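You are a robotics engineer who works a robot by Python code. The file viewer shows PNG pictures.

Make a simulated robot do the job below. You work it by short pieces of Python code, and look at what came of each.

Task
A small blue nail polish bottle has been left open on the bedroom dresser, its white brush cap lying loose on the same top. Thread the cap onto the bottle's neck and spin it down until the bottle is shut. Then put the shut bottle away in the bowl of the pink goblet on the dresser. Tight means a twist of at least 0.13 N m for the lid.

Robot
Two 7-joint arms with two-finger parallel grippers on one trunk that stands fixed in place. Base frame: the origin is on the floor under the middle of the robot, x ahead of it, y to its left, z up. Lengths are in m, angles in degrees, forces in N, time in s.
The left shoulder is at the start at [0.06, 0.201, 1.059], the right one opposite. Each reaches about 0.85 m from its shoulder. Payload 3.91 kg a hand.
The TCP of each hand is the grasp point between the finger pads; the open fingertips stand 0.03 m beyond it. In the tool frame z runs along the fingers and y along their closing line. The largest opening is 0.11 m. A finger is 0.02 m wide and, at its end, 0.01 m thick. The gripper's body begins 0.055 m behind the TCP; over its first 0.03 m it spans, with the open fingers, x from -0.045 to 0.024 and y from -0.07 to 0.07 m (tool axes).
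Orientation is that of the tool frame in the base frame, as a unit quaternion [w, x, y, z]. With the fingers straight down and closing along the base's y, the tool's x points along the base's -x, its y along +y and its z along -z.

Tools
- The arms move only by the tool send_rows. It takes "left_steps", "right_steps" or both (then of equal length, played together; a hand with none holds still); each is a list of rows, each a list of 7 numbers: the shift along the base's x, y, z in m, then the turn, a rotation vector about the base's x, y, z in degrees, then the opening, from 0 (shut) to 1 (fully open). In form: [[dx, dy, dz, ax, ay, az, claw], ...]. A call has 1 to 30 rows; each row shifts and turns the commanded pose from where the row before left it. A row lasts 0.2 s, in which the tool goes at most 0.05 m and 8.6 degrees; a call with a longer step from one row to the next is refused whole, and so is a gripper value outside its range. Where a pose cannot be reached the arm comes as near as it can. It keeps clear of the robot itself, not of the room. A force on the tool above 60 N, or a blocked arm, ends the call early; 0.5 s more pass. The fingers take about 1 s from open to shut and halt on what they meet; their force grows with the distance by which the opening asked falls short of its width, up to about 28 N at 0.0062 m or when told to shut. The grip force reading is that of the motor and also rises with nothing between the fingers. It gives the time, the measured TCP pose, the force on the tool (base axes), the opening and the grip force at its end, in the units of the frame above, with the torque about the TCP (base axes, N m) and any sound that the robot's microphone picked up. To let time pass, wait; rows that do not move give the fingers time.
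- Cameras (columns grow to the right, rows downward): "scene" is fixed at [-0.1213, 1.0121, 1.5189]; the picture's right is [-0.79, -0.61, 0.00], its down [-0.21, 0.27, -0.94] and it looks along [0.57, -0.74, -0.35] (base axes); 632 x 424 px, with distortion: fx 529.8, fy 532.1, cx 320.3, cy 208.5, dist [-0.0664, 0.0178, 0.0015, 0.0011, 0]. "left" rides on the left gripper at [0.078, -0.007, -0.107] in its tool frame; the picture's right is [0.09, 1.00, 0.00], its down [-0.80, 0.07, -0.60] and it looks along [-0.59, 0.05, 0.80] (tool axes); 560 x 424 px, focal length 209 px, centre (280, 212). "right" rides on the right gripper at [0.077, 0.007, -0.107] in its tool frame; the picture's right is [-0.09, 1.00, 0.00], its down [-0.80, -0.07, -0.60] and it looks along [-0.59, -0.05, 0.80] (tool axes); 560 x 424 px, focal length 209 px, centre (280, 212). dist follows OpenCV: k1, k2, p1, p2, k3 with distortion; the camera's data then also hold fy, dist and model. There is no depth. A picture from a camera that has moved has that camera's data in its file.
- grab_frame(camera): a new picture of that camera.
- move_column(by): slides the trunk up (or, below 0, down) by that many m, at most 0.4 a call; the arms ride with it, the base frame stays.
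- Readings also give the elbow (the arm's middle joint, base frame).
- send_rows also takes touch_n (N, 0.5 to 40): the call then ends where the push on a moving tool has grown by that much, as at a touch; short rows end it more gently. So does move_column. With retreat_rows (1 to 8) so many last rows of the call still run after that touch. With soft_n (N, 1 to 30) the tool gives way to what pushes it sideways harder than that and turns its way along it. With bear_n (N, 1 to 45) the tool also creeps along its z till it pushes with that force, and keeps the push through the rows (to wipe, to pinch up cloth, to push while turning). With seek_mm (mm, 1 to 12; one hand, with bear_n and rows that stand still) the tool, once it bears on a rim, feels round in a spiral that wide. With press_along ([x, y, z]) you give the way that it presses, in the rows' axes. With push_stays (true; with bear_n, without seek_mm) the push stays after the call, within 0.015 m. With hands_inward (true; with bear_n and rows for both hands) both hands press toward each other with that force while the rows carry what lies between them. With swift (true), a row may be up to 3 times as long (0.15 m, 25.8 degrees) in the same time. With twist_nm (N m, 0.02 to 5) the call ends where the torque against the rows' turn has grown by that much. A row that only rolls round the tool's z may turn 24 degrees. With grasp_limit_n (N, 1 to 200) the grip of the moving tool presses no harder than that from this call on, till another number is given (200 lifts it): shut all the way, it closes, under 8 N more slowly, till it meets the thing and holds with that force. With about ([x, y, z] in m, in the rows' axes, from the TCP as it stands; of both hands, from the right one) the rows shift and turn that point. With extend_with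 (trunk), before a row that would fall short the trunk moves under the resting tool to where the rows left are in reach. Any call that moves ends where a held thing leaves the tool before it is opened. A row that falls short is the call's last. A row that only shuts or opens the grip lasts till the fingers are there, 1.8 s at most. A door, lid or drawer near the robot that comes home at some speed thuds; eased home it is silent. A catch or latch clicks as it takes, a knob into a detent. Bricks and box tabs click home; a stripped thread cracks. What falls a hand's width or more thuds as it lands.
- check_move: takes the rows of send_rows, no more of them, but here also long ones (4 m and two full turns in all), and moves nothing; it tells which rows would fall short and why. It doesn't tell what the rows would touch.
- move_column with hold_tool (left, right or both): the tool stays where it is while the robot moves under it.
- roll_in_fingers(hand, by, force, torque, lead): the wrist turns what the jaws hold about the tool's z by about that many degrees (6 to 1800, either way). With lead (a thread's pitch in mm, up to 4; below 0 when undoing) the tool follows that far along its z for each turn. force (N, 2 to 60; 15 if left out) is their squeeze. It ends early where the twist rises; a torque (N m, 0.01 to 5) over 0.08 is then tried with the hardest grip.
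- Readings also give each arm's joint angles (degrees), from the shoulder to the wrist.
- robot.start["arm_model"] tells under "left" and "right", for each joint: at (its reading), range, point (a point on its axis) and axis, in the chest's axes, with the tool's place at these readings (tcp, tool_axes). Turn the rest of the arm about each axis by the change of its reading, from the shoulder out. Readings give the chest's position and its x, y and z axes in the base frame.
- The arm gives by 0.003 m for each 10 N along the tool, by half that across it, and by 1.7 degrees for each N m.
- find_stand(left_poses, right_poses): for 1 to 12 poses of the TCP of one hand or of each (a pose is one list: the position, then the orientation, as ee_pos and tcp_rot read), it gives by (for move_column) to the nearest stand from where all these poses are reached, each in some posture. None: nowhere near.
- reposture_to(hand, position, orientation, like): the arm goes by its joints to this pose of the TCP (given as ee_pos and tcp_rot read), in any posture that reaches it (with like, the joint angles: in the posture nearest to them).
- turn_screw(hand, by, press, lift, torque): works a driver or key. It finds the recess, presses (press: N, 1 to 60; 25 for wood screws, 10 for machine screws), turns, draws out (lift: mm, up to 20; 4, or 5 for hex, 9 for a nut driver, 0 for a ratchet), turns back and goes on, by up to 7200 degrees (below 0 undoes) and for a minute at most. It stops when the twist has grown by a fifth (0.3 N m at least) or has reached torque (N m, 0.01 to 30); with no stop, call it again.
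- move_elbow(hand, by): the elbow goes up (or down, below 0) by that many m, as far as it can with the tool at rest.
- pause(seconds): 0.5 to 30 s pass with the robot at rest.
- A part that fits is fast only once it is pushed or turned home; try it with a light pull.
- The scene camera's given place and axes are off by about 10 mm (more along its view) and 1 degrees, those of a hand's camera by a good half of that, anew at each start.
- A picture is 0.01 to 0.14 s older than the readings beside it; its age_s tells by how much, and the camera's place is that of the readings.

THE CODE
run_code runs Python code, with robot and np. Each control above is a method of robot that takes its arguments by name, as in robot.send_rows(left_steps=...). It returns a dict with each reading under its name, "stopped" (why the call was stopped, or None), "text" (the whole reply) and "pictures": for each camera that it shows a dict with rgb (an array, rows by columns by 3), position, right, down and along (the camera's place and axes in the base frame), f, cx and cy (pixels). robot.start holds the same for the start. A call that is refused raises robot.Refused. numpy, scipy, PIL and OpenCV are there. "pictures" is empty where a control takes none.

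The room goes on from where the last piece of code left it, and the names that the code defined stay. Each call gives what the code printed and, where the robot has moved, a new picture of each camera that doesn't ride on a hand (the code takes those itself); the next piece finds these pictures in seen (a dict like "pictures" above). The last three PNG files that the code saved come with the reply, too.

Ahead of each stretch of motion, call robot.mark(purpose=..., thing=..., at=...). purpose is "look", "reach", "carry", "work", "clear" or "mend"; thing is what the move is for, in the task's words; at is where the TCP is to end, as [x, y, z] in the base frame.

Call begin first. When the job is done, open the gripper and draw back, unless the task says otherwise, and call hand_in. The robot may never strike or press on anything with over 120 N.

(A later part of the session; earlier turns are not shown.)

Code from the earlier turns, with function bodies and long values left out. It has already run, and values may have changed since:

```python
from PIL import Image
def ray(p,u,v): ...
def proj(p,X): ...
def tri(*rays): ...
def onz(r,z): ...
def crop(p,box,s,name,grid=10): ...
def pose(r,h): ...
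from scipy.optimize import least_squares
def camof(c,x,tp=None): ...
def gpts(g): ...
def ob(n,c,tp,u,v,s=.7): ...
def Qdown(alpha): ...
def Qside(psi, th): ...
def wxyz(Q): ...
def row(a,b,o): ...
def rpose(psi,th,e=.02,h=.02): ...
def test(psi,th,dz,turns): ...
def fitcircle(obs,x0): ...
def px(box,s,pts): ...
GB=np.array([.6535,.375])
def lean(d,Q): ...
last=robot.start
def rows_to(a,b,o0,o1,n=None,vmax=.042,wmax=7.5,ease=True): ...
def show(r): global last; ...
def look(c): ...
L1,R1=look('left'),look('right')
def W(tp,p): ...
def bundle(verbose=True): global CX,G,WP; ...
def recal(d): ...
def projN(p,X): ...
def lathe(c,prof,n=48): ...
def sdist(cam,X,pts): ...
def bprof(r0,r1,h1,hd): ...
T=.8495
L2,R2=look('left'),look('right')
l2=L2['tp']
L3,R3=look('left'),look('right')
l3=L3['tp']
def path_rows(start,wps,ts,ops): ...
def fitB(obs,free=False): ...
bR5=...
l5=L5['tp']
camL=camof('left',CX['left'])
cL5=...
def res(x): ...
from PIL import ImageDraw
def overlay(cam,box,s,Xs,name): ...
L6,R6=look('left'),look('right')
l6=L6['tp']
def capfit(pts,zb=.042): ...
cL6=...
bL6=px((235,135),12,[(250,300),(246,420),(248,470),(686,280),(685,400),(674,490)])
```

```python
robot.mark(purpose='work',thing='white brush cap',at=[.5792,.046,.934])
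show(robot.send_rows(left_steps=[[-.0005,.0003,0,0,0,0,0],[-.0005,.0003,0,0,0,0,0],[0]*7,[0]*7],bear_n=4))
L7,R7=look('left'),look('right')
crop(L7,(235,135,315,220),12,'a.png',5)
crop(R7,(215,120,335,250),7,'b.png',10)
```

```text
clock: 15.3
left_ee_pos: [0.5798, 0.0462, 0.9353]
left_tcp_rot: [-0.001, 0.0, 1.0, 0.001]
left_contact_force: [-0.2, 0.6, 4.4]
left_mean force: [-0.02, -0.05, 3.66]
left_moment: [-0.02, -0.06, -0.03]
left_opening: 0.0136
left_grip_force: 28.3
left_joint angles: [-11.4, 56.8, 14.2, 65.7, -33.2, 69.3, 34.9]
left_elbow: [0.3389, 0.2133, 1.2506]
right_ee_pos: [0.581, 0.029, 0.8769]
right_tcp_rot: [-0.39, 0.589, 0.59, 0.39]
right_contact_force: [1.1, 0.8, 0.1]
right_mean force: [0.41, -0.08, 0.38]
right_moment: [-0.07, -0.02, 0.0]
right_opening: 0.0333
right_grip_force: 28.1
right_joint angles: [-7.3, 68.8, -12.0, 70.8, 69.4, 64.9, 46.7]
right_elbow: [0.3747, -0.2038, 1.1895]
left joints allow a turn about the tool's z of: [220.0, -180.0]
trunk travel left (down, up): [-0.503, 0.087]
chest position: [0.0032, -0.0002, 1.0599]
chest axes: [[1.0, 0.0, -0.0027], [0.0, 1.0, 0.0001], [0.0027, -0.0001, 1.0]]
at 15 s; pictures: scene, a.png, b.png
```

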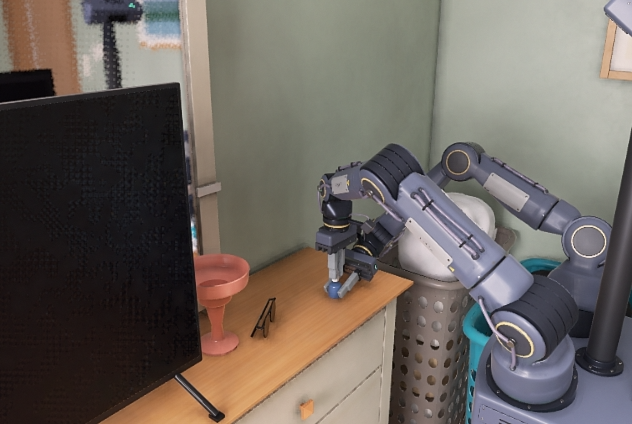

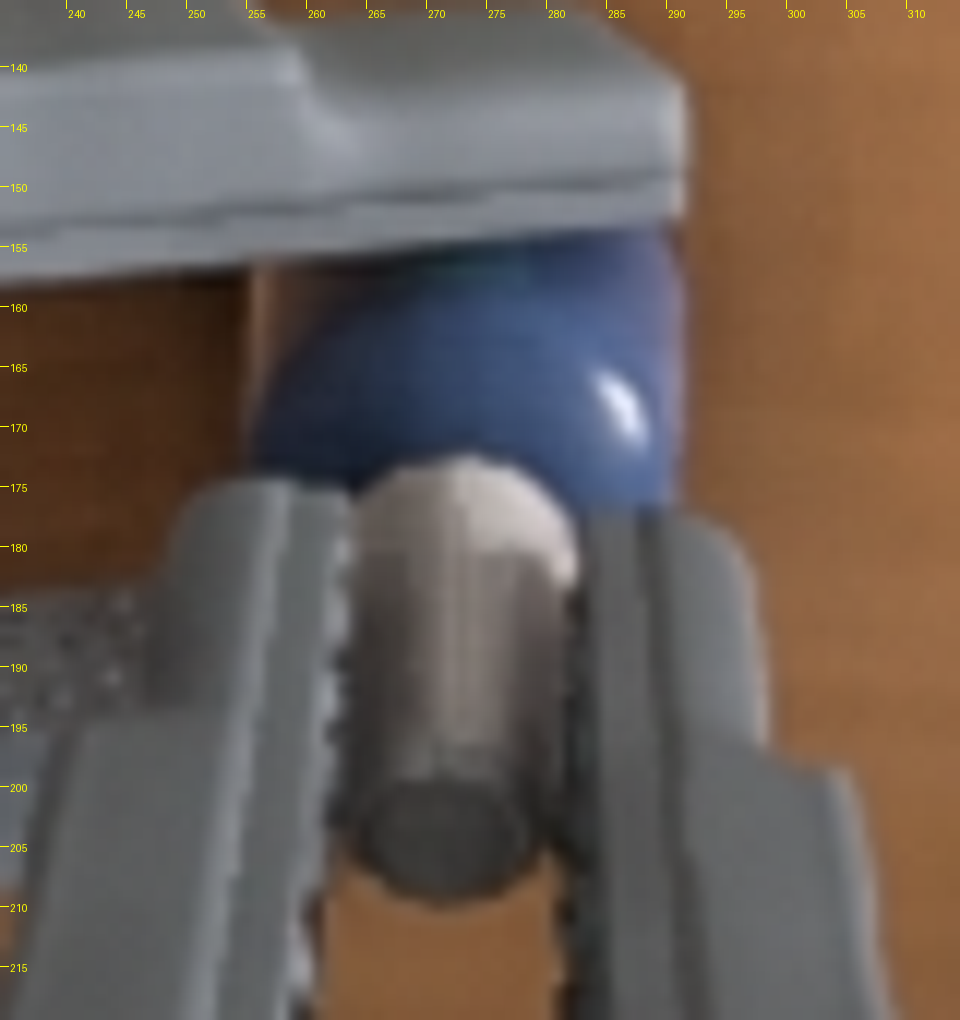

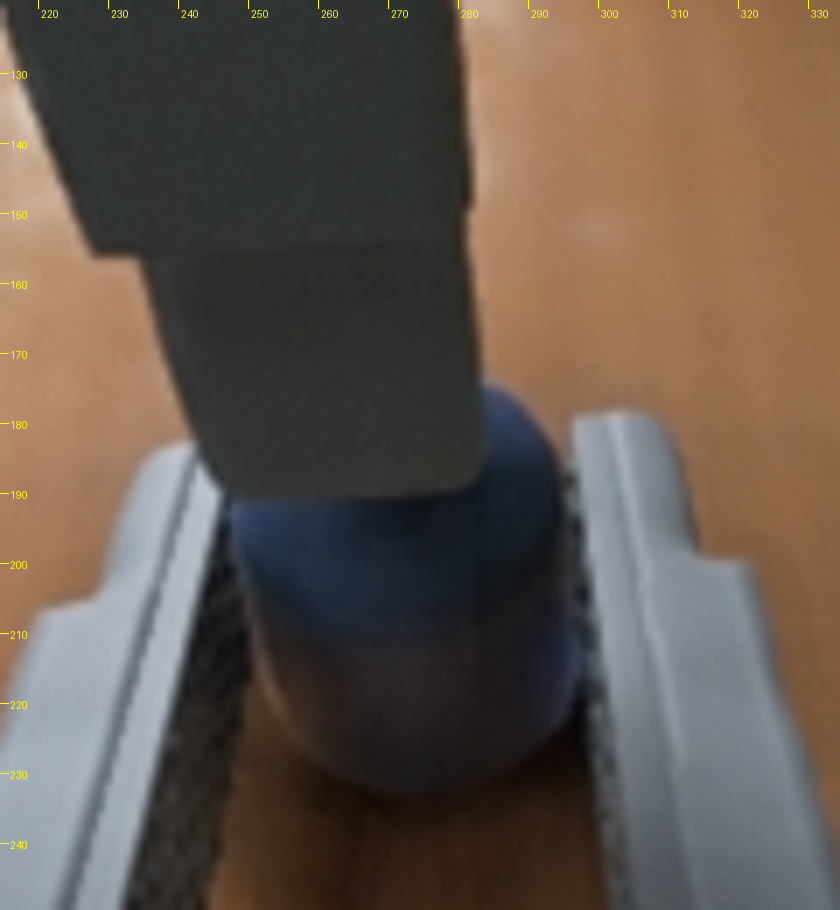

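```python
robot.mark(purpose='work',thing='white brush cap',at=[.5806,.047,.934])
show(robot.send_rows(left_steps=[[0,0,0,0,0,-8.2,0]]*11,bear_n=4,twist_nm=.15,about=[.001,-.0001,0]))
L8,R8=look('left'),look('right')
crop(L8,(225,135,325,220),10,'a.png',5)
crop(R8,(205,100,335,250),7,'b.png',10)
```

```text
clock: 17.9
left_ee_pos: [0.5811, 0.0477, 0.9341]
left_tcp_rot: [0.001, 0.708, 0.706, 0.0]
left_contact_force: [1.1, 0.6, 4.3]
left_moment: [-0.03, 0.14, 0.01]
left_opening: 0.0136
left_grip_force: 27.8
left_joint angles: [-4.2, 59.2, 28.4, 65.6, -45.0, 73.6, -50.0]
left_elbow: [0.3496, 0.2382, 1.2285]
right_ee_pos: [0.5807, 0.0292, 0.8769]
right_tcp_rot: [-0.387, 0.588, 0.591, 0.393]
right_contact_force: [-1.7, -0.4, 0.0]
right_moment: [-0.07, -0.31, 0.01]
right_opening: 0.0333
right_grip_force: 28.2
right_joint angles: [-7.3, 68.6, -11.9, 71.0, 69.5, 64.7, 46.1]
right_elbow: [0.3747, -0.2038, 1.1895]
left joints allow a turn about the tool's z of: [130.0, -270.0]
trunk travel left (down, up): [-0.503, 0.087]
chest position: [0.0032, -0.0001, 1.0599]
chest axes: [[1.0, 0.0, -0.0027], [0.0, 1.0, 0.0], [0.0027, 0.0, 1.0]]
at 18 s; pictures: scene, a.png, b.png
```

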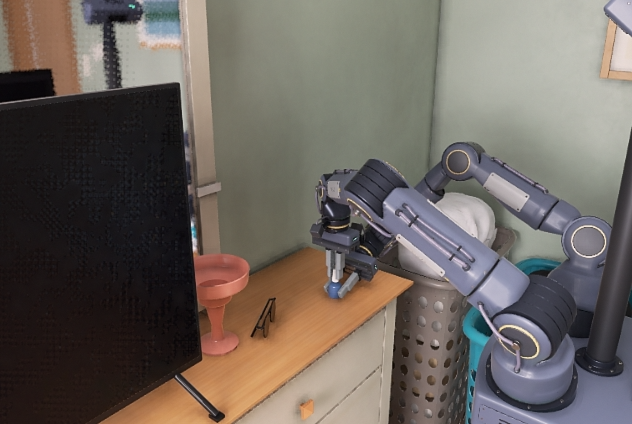

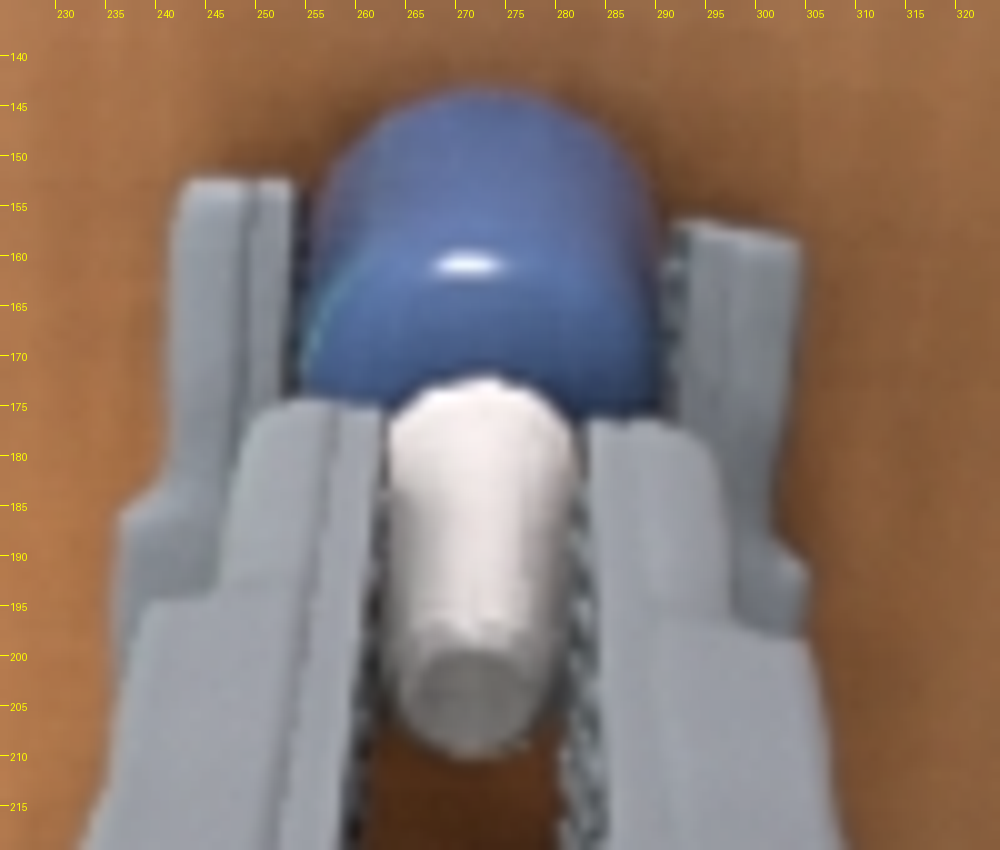

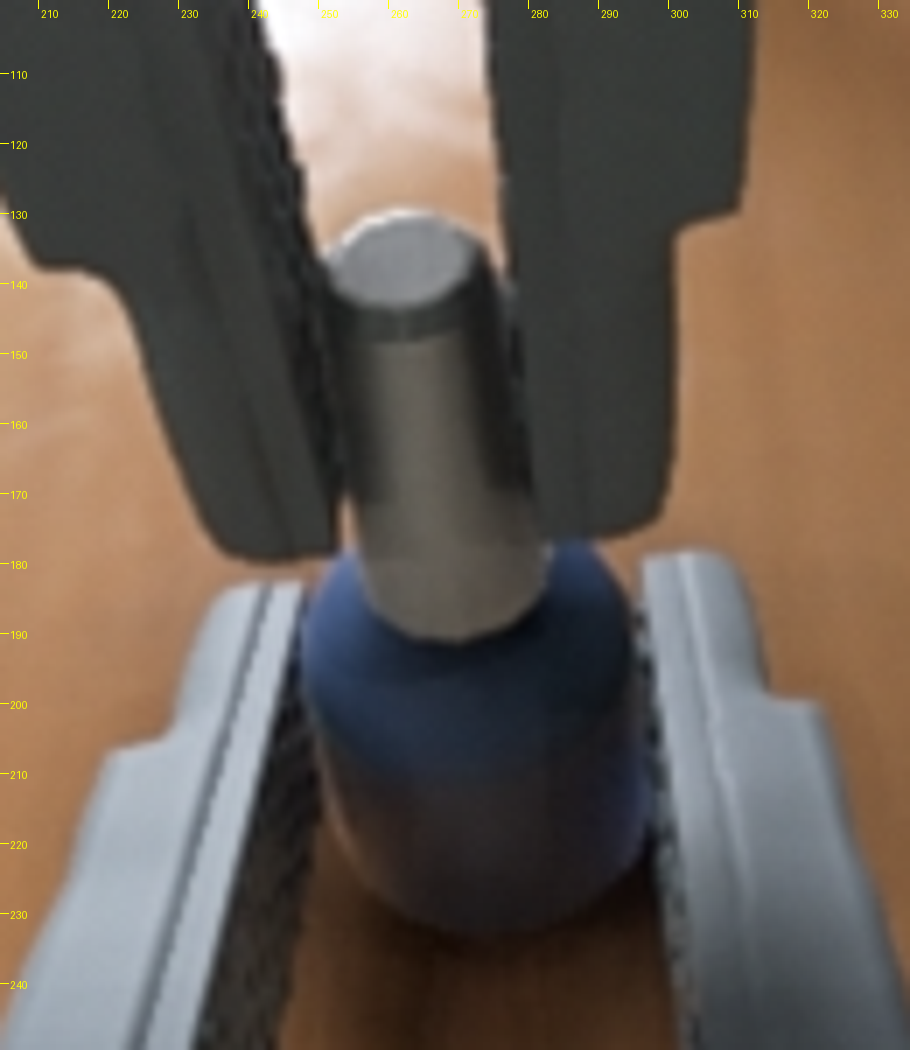

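```python
robot.mark(purpose='work',thing='white brush cap',at=[.582,.046,.933])
rows=[[.0002 if i<3 else 0,0,0,0,0,-8.2,0] for i in range(14)]
show(robot.send_rows(left_steps=rows,bear_n=4,twist_nm=.15,about=[0,-.0011,0]))
L9,R9=look('left'),look('right')
crop(L9,(225,135,325,220),10,'a.png',5)
crop(R9,(205,100,335,250),7,'b.png',10)
```

```text
clock: 21.1
left_ee_pos: [0.5817, 0.0459, 0.934]
left_tcp_rot: [0.001, 0.976, -0.218, -0.003]
left_contact_force: [2.6, -0.9, 3.3]
left_moment: [-0.04, 0.0, 0.02]
left_opening: 0.0136
left_grip_force: 27.8
left_joint angles: [1.8, 63.6, 42.4, 64.7, -56.8, 79.7, -160.4]
left_elbow: [0.3647, 0.2619, 1.1977]
right_ee_pos: [0.5808, 0.0293, 0.8768]
right_tcp_rot: [-0.39, 0.588, 0.591, 0.391]
right_contact_force: [-2.0, 0.7, 0.5]
right_moment: [0.0, -0.11, -0.02]
right_opening: 0.0333
right_grip_force: 27.7
right_joint angles: [-7.3, 68.7, -11.9, 71.0, 69.5, 64.8, 46.4]
right_elbow: [0.3747, -0.2038, 1.1895]
left joints allow a turn about the tool's z of: [10.0, -360.0]
trunk travel left (down, up): [-0.503, 0.087]
chest position: [0.0034, -0.0001, 1.0598]
chest axes: [[1.0, 0.0, -0.0029], [0.0, 1.0, 0.0], [0.0029, 0.0, 1.0]]
at 21 s; pictures: scene, a.png, b.png
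```

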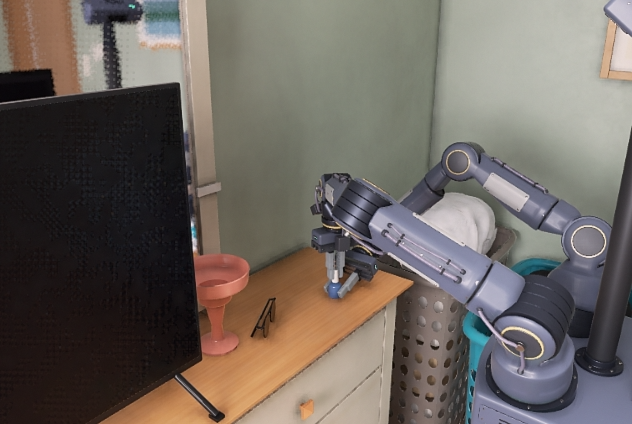

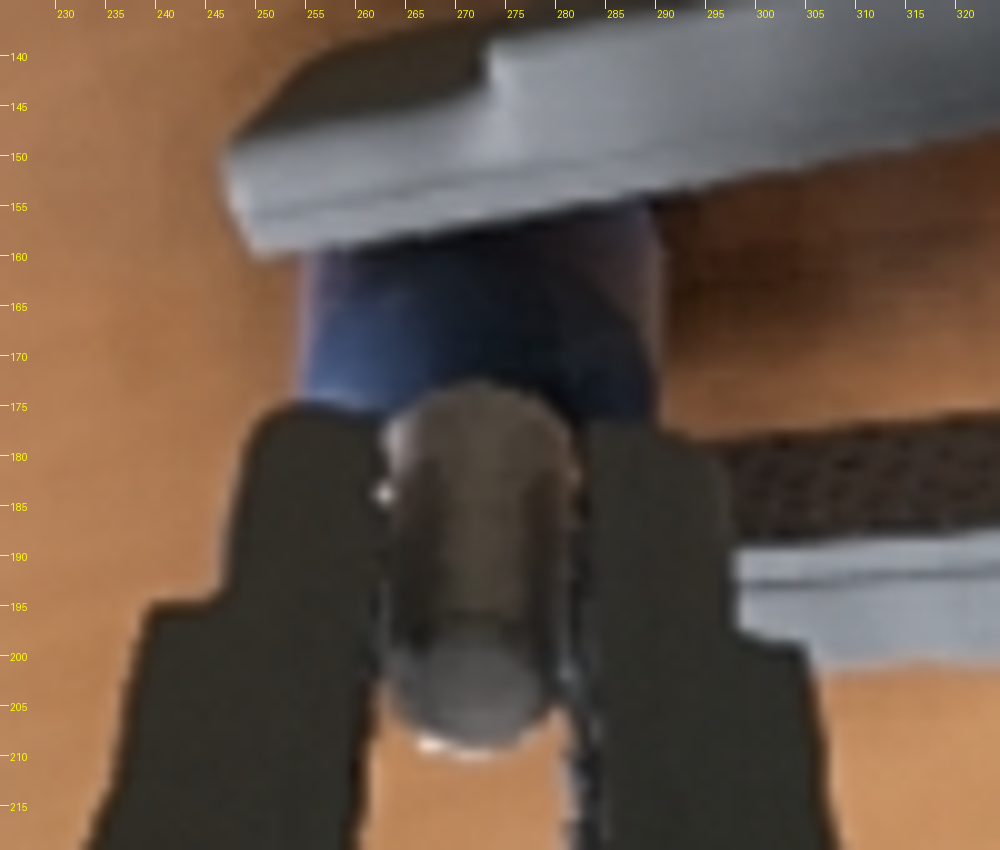

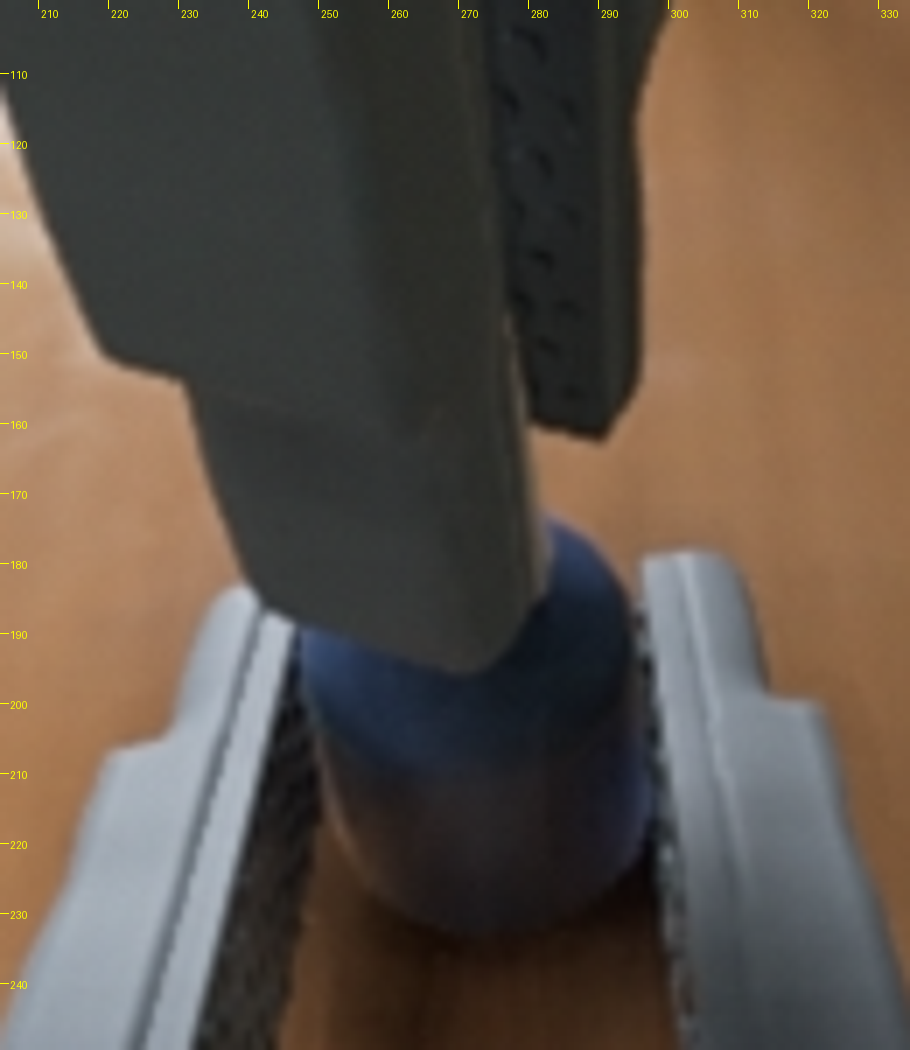

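```python
robot.mark(purpose='work',thing='white brush cap',at=[.5808,.0464,.934])
rows=[[0,0,0,0,0,0,.24],[-.0008,.0004,0,0,0,8,.24]]+[[0,0,0,0,0,a,.24] for a in [20]+[23.5]*8+[9]]
show(robot.send_rows(left_steps=rows))
L10,R10=look('left'),look('right')
crop(L10,(225,135,325,220),10,'a.png',5)
crop(R10,(205,100,335,250),7,'b.png',10)
```

```text
clock: 24.1
left_ee_pos: [0.581, 0.0472, 0.9318]
left_tcp_rot: [0.001, -0.173, 0.985, -0.001]
left_contact_force: [1.0, 0.4, -0.6]
left_moment: [0.02, 0.01, 0.01]
left_opening: 0.0266
left_grip_force: 0.0
left_joint angles: [-16.3, 56.5, 4.0, 65.8, -24.4, 66.4, 50.3]
left_elbow: [0.3311, 0.1914, 1.2611]
right_ee_pos: [0.5811, 0.0291, 0.8769]
right_tcp_rot: [-0.392, 0.588, 0.59, 0.39]
right_contact_force: [0.3, 0.0, -0.8]
right_moment: [-0.04, -0.03, -0.02]
right_opening: 0.0333
right_grip_force: 28.2
right_joint angles: [-7.2, 68.9, -11.9, 70.7, 69.5, 64.9, 46.6]
right_elbow: [0.3707, -0.208, 1.1884]
left joints allow a turn about the tool's z of: [240.0, -160.0]
trunk travel left (down, up): [-0.503, 0.087]
chest position: [0.0035, -0.0007, 1.0609]
chest axes: [[1.0, 0.0, -0.0029], [0.0, 1.0, 0.0001], [0.0029, -0.0001, 1.0]]
at 24 s; pictures: scene, a.png, b.png
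```

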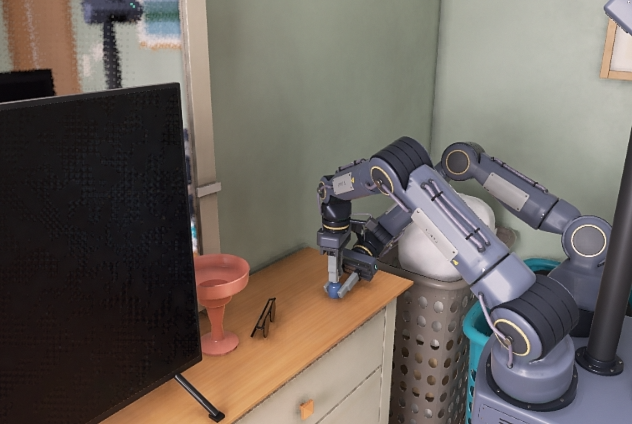

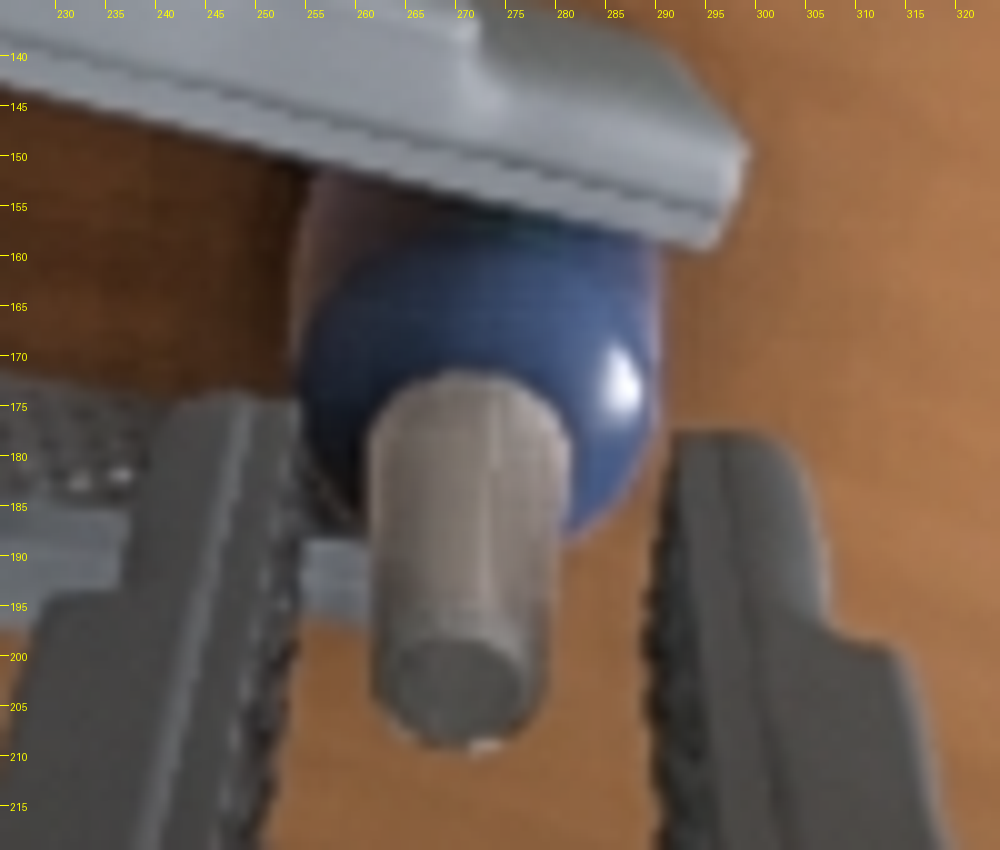

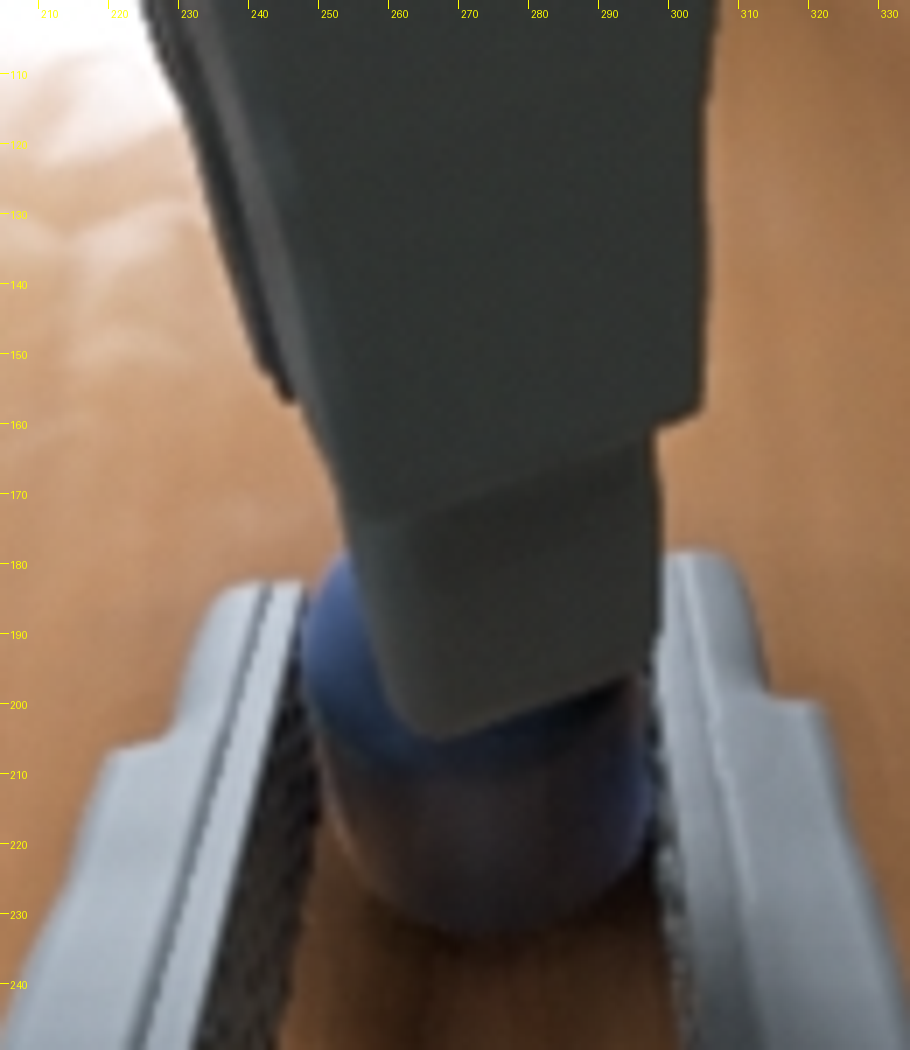

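```python
robot.mark(purpose='work',thing='white brush cap',at=[.5811,.0464,.931])
r=robot.send_rows(left_steps=[[.0001,-.0007,0,0,0,0,.19],[0,0,0,0,0,0,0]],grasp_limit_n=22)
print(r['left_ee_pos'],r['left_contact_force'],r['left_moment'],r['left_opening'],r['left_grip_force'])
show(robot.send_rows(left_steps=[[0,0,0,0,0,-8.3,0]]*27,bear_n=3,twist_nm=.10))
L11,R11=look('left'),look('right')
crop(L11,(225,135,325,220),10,'a.png',5)
crop(R11,(205,100,335,250),7,'b.png',10)
```

```text
[0.5811, 0.0455, 0.9315] [-1.2, -0.2, -0.6] [0.02, 0.0, 0.01] 0.0144 21.1
clock: 27.7
left_ee_pos: [0.5814, 0.0457, 0.9314]
left_tcp_rot: [0.0, 0.249, 0.968, -0.001]
left_contact_force: [0.8, 0.2, 0.4]
left_moment: [0.03, 0.01, -0.2]
left_opening: 0.0143
left_grip_force: 20.9
left_joint angles: [-11.9, 57.1, 12.6, 65.8, -31.8, 68.2, 5.3]
left_elbow: [0.3355, 0.2111, 1.2544]
right_ee_pos: [0.5809, 0.029, 0.877]
right_tcp_rot: [-0.393, 0.586, 0.592, 0.389]
right_contact_force: [-0.3, -0.6, 0.0]
right_moment: [0.01, 0.02, 0.2]
right_opening: 0.0333
right_grip_force: 28.1
right_joint angles: [-7.2, 69.0, -12.0, 70.4, 69.2, 65.3, 46.7]
right_elbow: [0.3729, -0.2064, 1.1858]
left joints allow a turn about the tool's z of: [190.0, -210.0]
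trunk travel left (down, up): [-0.504, 0.086]
chest position: [0.0035, -0.0008, 1.0608]
chest axes: [[1.0, 0.0, -0.003], [0.0, 1.0, 0.0002], [0.003, -0.0002, 1.0]]
stopped in row 8 (left hand): the torque grew by the amount asked; the commanded pose is now the measured one
at 28 s; pictures: scene, a.png, b.png
```

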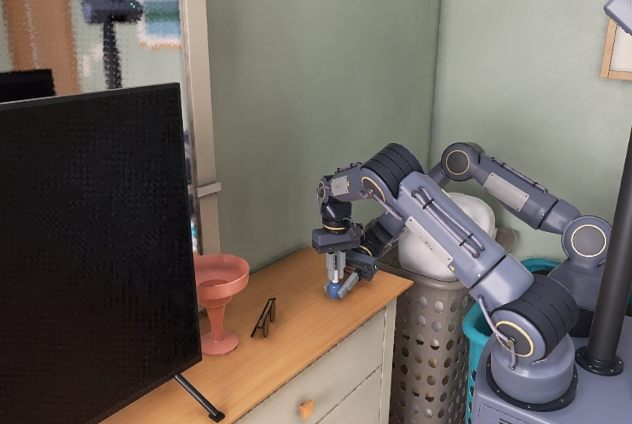

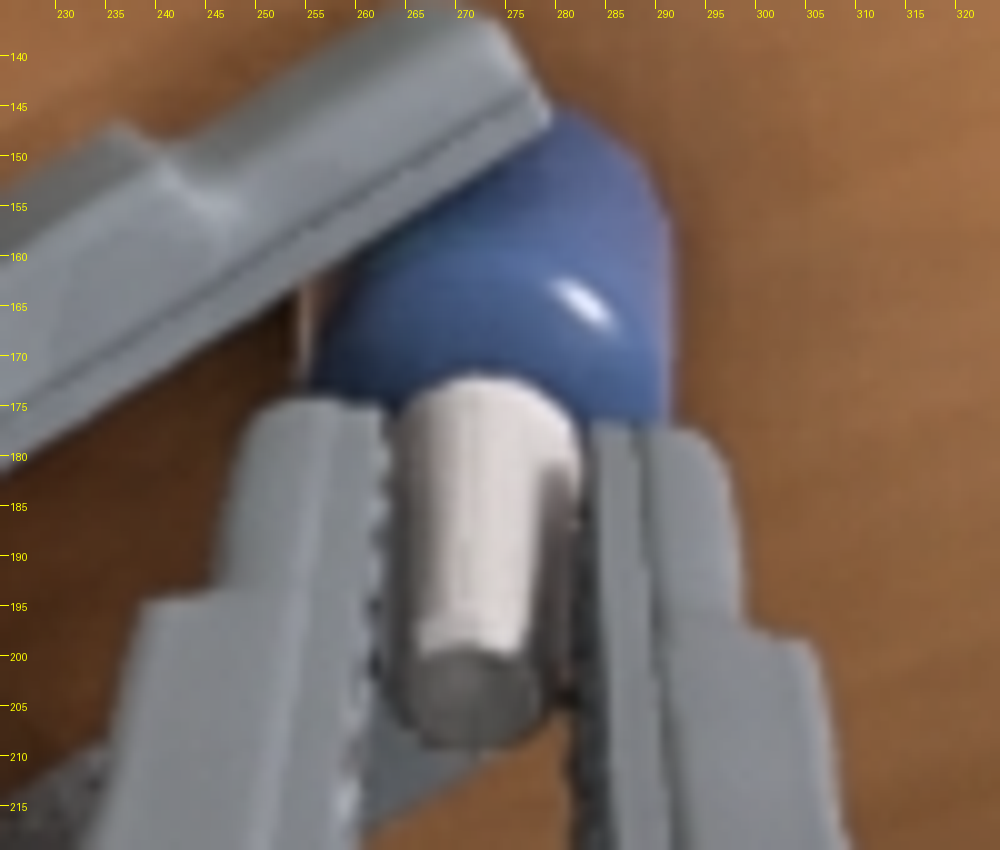

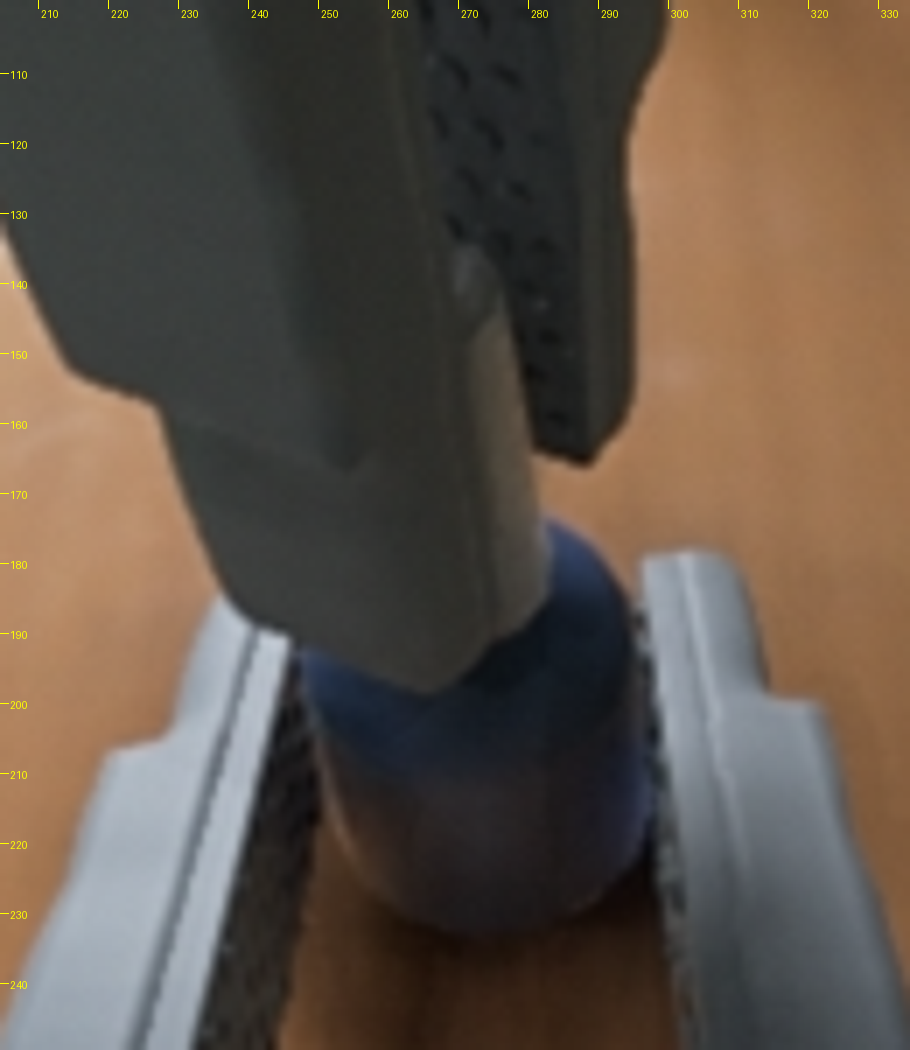

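```python
print(robot.pause(seconds=.5)['text'])
S11=look('scene')
acc=np.mean([look('scene')['rgb'].astype(float) for i in range(6)],0).astype(np.uint8); S11['rgb']=acc
crop(S11,(318,262,352,302),24,'a.png',5)
e8=px((205,100),7,[(362,580),(375,612),(410,636),(450,642),(490,632),(530,605),(548,570)])
e11=px((205,100),7,[(497,645),(525,627),(546,595),(552,565)])
for cam,e in((R8,e8),(R11,e11)):
    def res(x): return sdist(cam,lathe([.5808,.0464,x[0]],[(.0076,0),(.007,.02)]),e)
    s=least_squares(res,[.892],x_scale=.001,diff_step=1e-5); print(s.x,s.fun.round(1))
print(tri(ray(L8,271.5,203.7),ray(R8,261.5,137)))
g=R11.copy(); g['rgb']=(255*(np.mean([look('right')['rgb'].astype(float) for i in range(6)],0)/255)**.55).astype(np.uint8)
crop(g,(240,160,305,240),13,'b.png',5)
g=R8.copy(); g['rgb']=(255*(R8['rgb']/255)**.55).astype(np.uint8)
crop(g,(240,160,305,240),13,'c.png',5)
```

```text
clock: 28.2
left_ee_pos: [0.5814, 0.0457, 0.9314]
left_tcp_rot: [0.0, 0.249, 0.968, -0.002]
left_contact_force: [0.8, 0.6, -0.1]
left_mean force: [0.24, 0.75, 0.04]
left_moment: [0.0, -0.04, -0.17]
left_opening: 0.0143
left_grip_force: 20.7
left_joint angles: [-11.9, 57.1, 12.6, 65.8, -31.9, 68.2, 5.3]
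left_elbow: [0.3355, 0.2111, 1.2544]
right_ee_pos: [0.5809, 0.0291, 0.877]
right_tcp_rot: [-0.393, 0.587, 0.591, 0.389]
right_contact_force: [0.0, -0.1, -0.4]
right_mean force: [-0.52, -0.32, -0.05]
right_moment: [0.0, -0.01, 0.2]
right_opening: 0.0333
right_grip_force: 27.8
right_joint angles: [-7.2, 69.0, -12.0, 70.5, 69.2, 65.3, 46.7]
right_elbow: [0.3714, -0.2073, 1.1884]
trunk travel left (down, up): [-0.504, 0.086]
chest position: [0.0035, -0.0007, 1.0609]
chest axes: [[1.0, 0.0, -0.0029], [0.0, 1.0, 0.0001], [0.0029, -0.0001, 1.0]]
[0.89121734] [ 1.5  1.2  0.5 -0.  -0.5 -0.3  0.3]
[0.88920409] [-0.1  0.   0.3  1.1]
(array([0.58050535, 0.04615055, 0.92496083]), [0.00035785593358718046, 0.0003578559335874208])
at 28 s; pictures: scene, a.png, b.png, c.png
```

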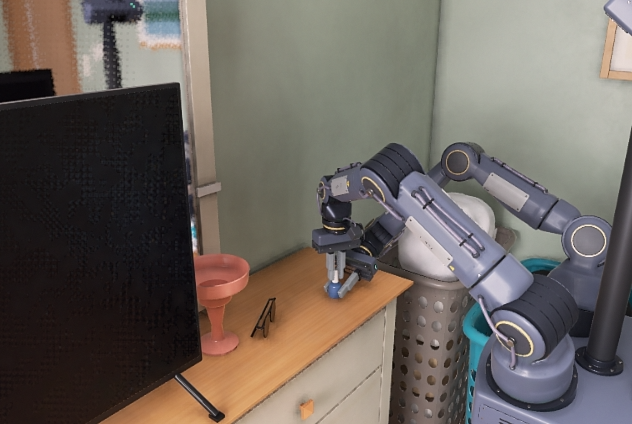

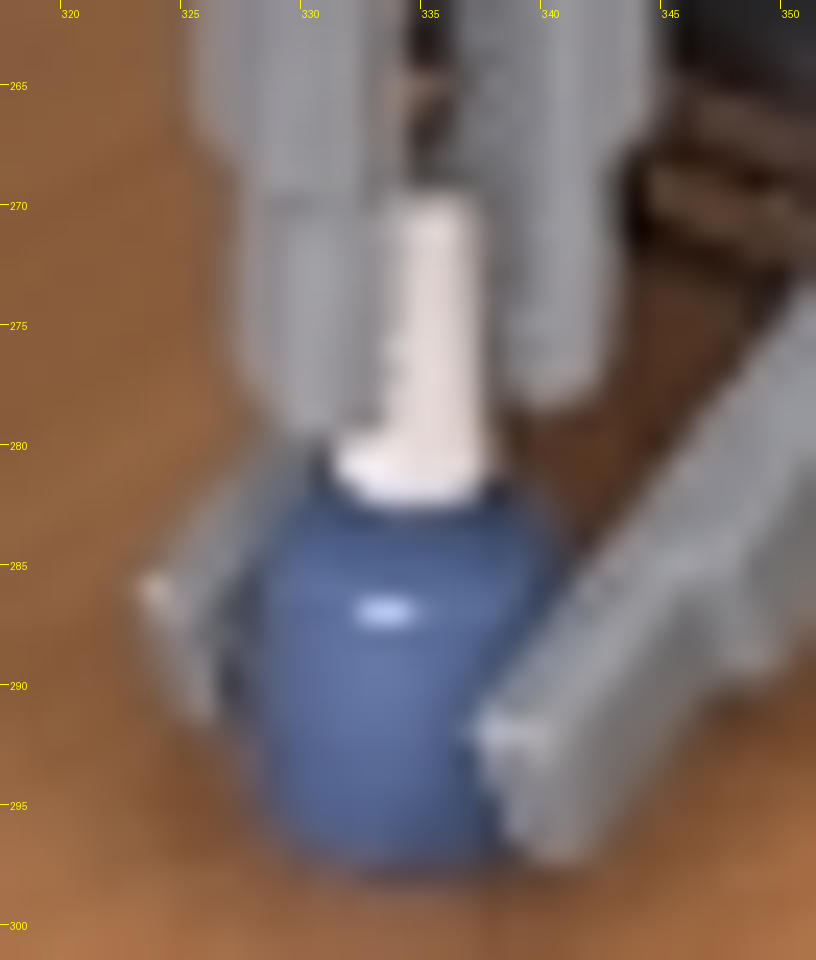

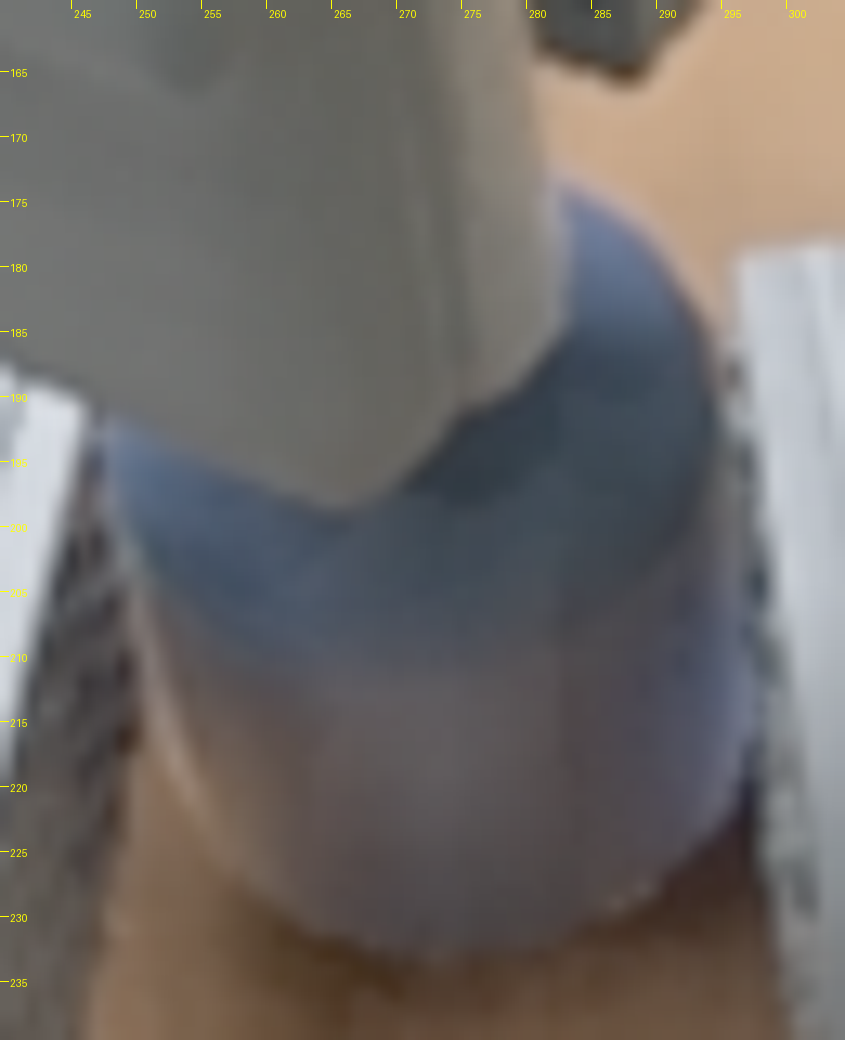

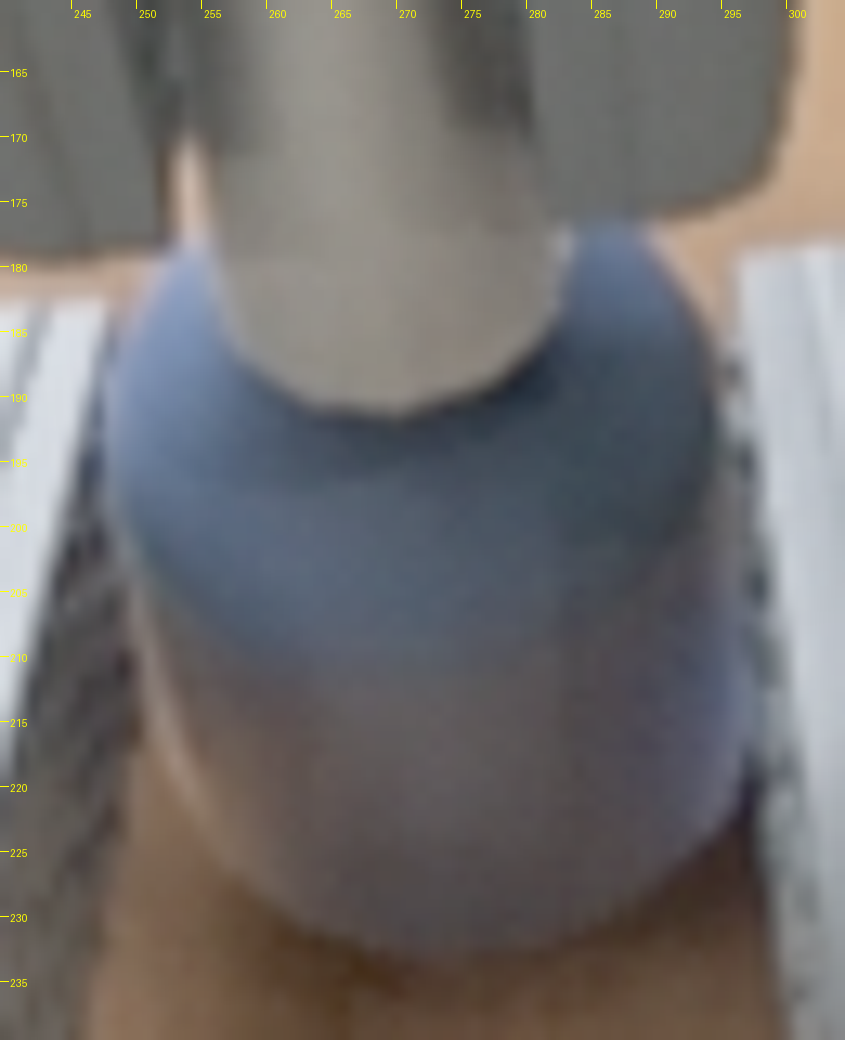

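```python
def yaw(r,h='left'):
    x=pose(r,h)[1].apply([1,0,0]); return np.degrees(np.arctan2(x[1],x[0]))
def moments(n=6):
    M=[]
    for i in range(n):
        r=robot.grab_frame(camera='right')
        if 'left_moment' not in r: return None
        M.append(r['left_moment']+r['right_moment'] if isinstance(r['left_moment'],list) else np.r_[r['left_moment'],r['right_moment']])
    return np.mean(M,0).round(3)
robot.mark(purpose='work',thing='white brush cap',at=[.5814,.0457,.9314])
print(yaw(last))
show(robot.send_rows(left_steps=[[0,0,0,0,0,-1,0]]*4))
print(yaw(last),moments())
```

```text
151.1489641112903
clock: 29.2
left_ee_pos: [0.5824, 0.0452, 0.9307]
left_tcp_rot: [-0.001, 0.276, 0.961, -0.001]
left_contact_force: [-1.8, -0.3, 3.2]
left_moment: [-0.02, 0.0, 0.22]
left_opening: 0.0143
left_grip_force: 21.2
left_joint angles: [-11.6, 57.4, 13.2, 65.4, -32.3, 68.6, 2.3]
left_elbow: [0.341, 0.2117, 1.2508]
right_ee_pos: [0.5812, 0.0288, 0.8769]
right_tcp_rot: [-0.39, 0.592, 0.587, 0.392]
right_contact_force: [0.0, -1.0, -0.5]
right_moment: [-0.03, 0.03, -0.27]
right_opening: 0.0333
right_grip_force: 28.1
right_joint angles: [-7.2, 68.8, -11.9, 71.1, 69.7, 64.5, 46.5]
right_elbow: [0.374, -0.2081, 1.1912]
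left joints allow a turn about the tool's z of: [180.0, -210.0]
trunk travel left (down, up): [-0.504, 0.086]
chest position: [0.0034, -0.0008, 1.0609]
chest axes: [[1.0, -0.0001, -0.0028], [0.0001, 1.0, 0.0002], [0.0028, -0.0002, 1.0]]
147.9516835275002 None
at 29 s; pictures: scene
```

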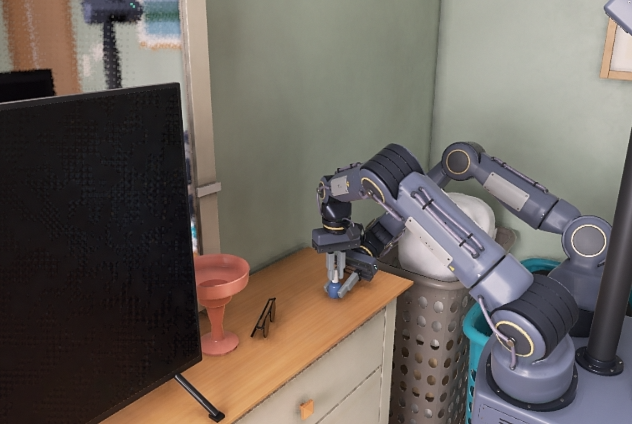

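```python
lp=pose(last,'left'); ZB=.080
def bp(xyz,d,al=180):
    Q=lean(d,Qdown(al)); return np.array(xyz)-Q.apply([0,0,ZB]),Q
for dh in (10,12,14):
  for dl in (5,7,9):
    wps=[(lp[0]+[0,.002,.05],lp[1]),bp([.595,.13,1.0],4,158),bp([.622,.27,1.056],dh-2,174),bp([.648,.368,1.048],dh),bp([GB[0],GB[1],1.0],(dh+dl)/2),bp([GB[0],GB[1],.96],dl)]
    Ls=path_rows(lp,wps,[3,8,13,18,22,26],[0]*7)
    print(dh,dl,robot.check_move(left_steps=Ls)['text'])
```

```text
10 5 every row is in reach
10 7 every row is in reach
10 9 every row is in reach
12 5 every row is in reach
12 7 every row is in reach
12 9 every row is in reach
14 5 every row is in reach
14 7 every row is in reach
14 9 every row is in reach
at 29 s; pictures: scene
```

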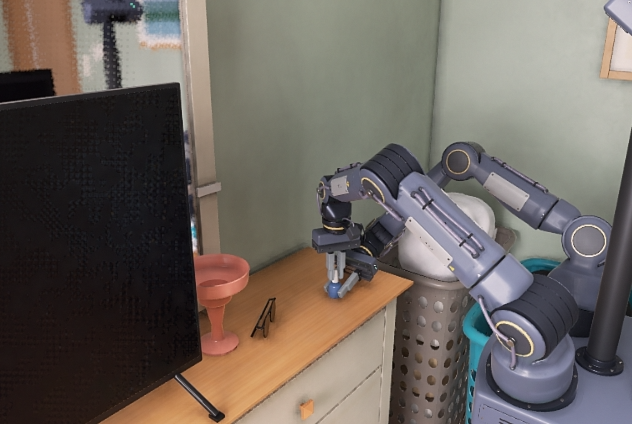

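```python
rp=pose(last,'right')
robot.mark(purpose='clear',thing='blue nail polish bottle',at=list(rp[0]))
r=robot.send_rows(right_steps=[[0,0,0,0,0,0,.55]]); print(r['left_contact_force'],r['left_moment'],r['right_opening']); last=r
lp=pose(last,'left'); rp=pose(last,'right')
wps=[(lp[0]+[0,.004,.04],lp[1]),bp([.595,.13,1.0],4,158),bp([.622,.265,1.058],9,174),bp([.648,.368,1.052],11)]
Ls=path_rows(lp,wps,[3,9,14,19],[0]*5)
rt=(rp[0]+[-.02,-.15,.09],rp[1])
Rs=path_rows(rp,[(rp[0]+[0,-.05,.022],rp[1]),rt,rt],[4,11,19],[.55]*4)
print(max(np.linalg.norm(x[:3]) for x in Ls),robot.check_move(left_steps=Ls,right_steps=Rs)['text'])
robot.mark(purpose='carry',thing='shut nail polish bottle',at=list(wps[-1][0]))
show(robot.send_rows(left_steps=Ls,right_steps=Rs))
L12,R12,S12=look('left'),look('right'),look('scene')
crop(L12,(180,60,380,255),5,'a.png',10)
crop(S12,(170,180,290,320),7,'b.png',10)
```

```text
[-0.9, -0.3, 2.9] [-0.07, 0.01, 0.0] 0.0605
0.03285039421509096 every row is in reach
clock: 32.7
left_ee_pos: [0.5893, 0.1298, 1.0808]
left_tcp_rot: [0.034, 0.191, 0.981, 0.015]
left_contact_force: [-0.4, 0.5, 0.2]
left_moment: [0.0, 0.0, -0.02]
left_opening: 0.0
left_grip_force: 2.1
left_joint angles: [-10.4, 42.3, 11.4, 59.7, -29.1, 82.5, 1.1]
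left_elbow: [0.2843, 0.2497, 1.3107]
right_ee_pos: [0.5668, -0.1064, 0.9558]
right_tcp_rot: [-0.39, 0.592, 0.587, 0.391]
right_contact_force: [-0.4, -0.3, -0.1]
right_moment: [0.02, -0.01, -0.04]
right_opening: 0.0605
right_grip_force: 0.0
right_joint angles: [0.4, 53.7, -17.6, 76.4, 61.7, 78.5, 48.8]
right_elbow: [0.3318, -0.2727, 1.2443]
left joints allow a turn about the tool's z of: [180.0, -200.0]
right joints allow a turn about the tool's z of: [120.0, -290.0]
trunk travel left (down, up): [-0.504, 0.086]
chest position: [0.0038, -0.0011, 1.0604]
chest axes: [[1.0, 0.0, -0.0031], [0.0, 1.0, 0.0004], [0.0031, -0.0004, 1.0]]
stopped in row 11 (left hand): the held thing left the tool; the commanded pose is now the measured one
at 33 s; pictures: scene, a.png, b.png
```

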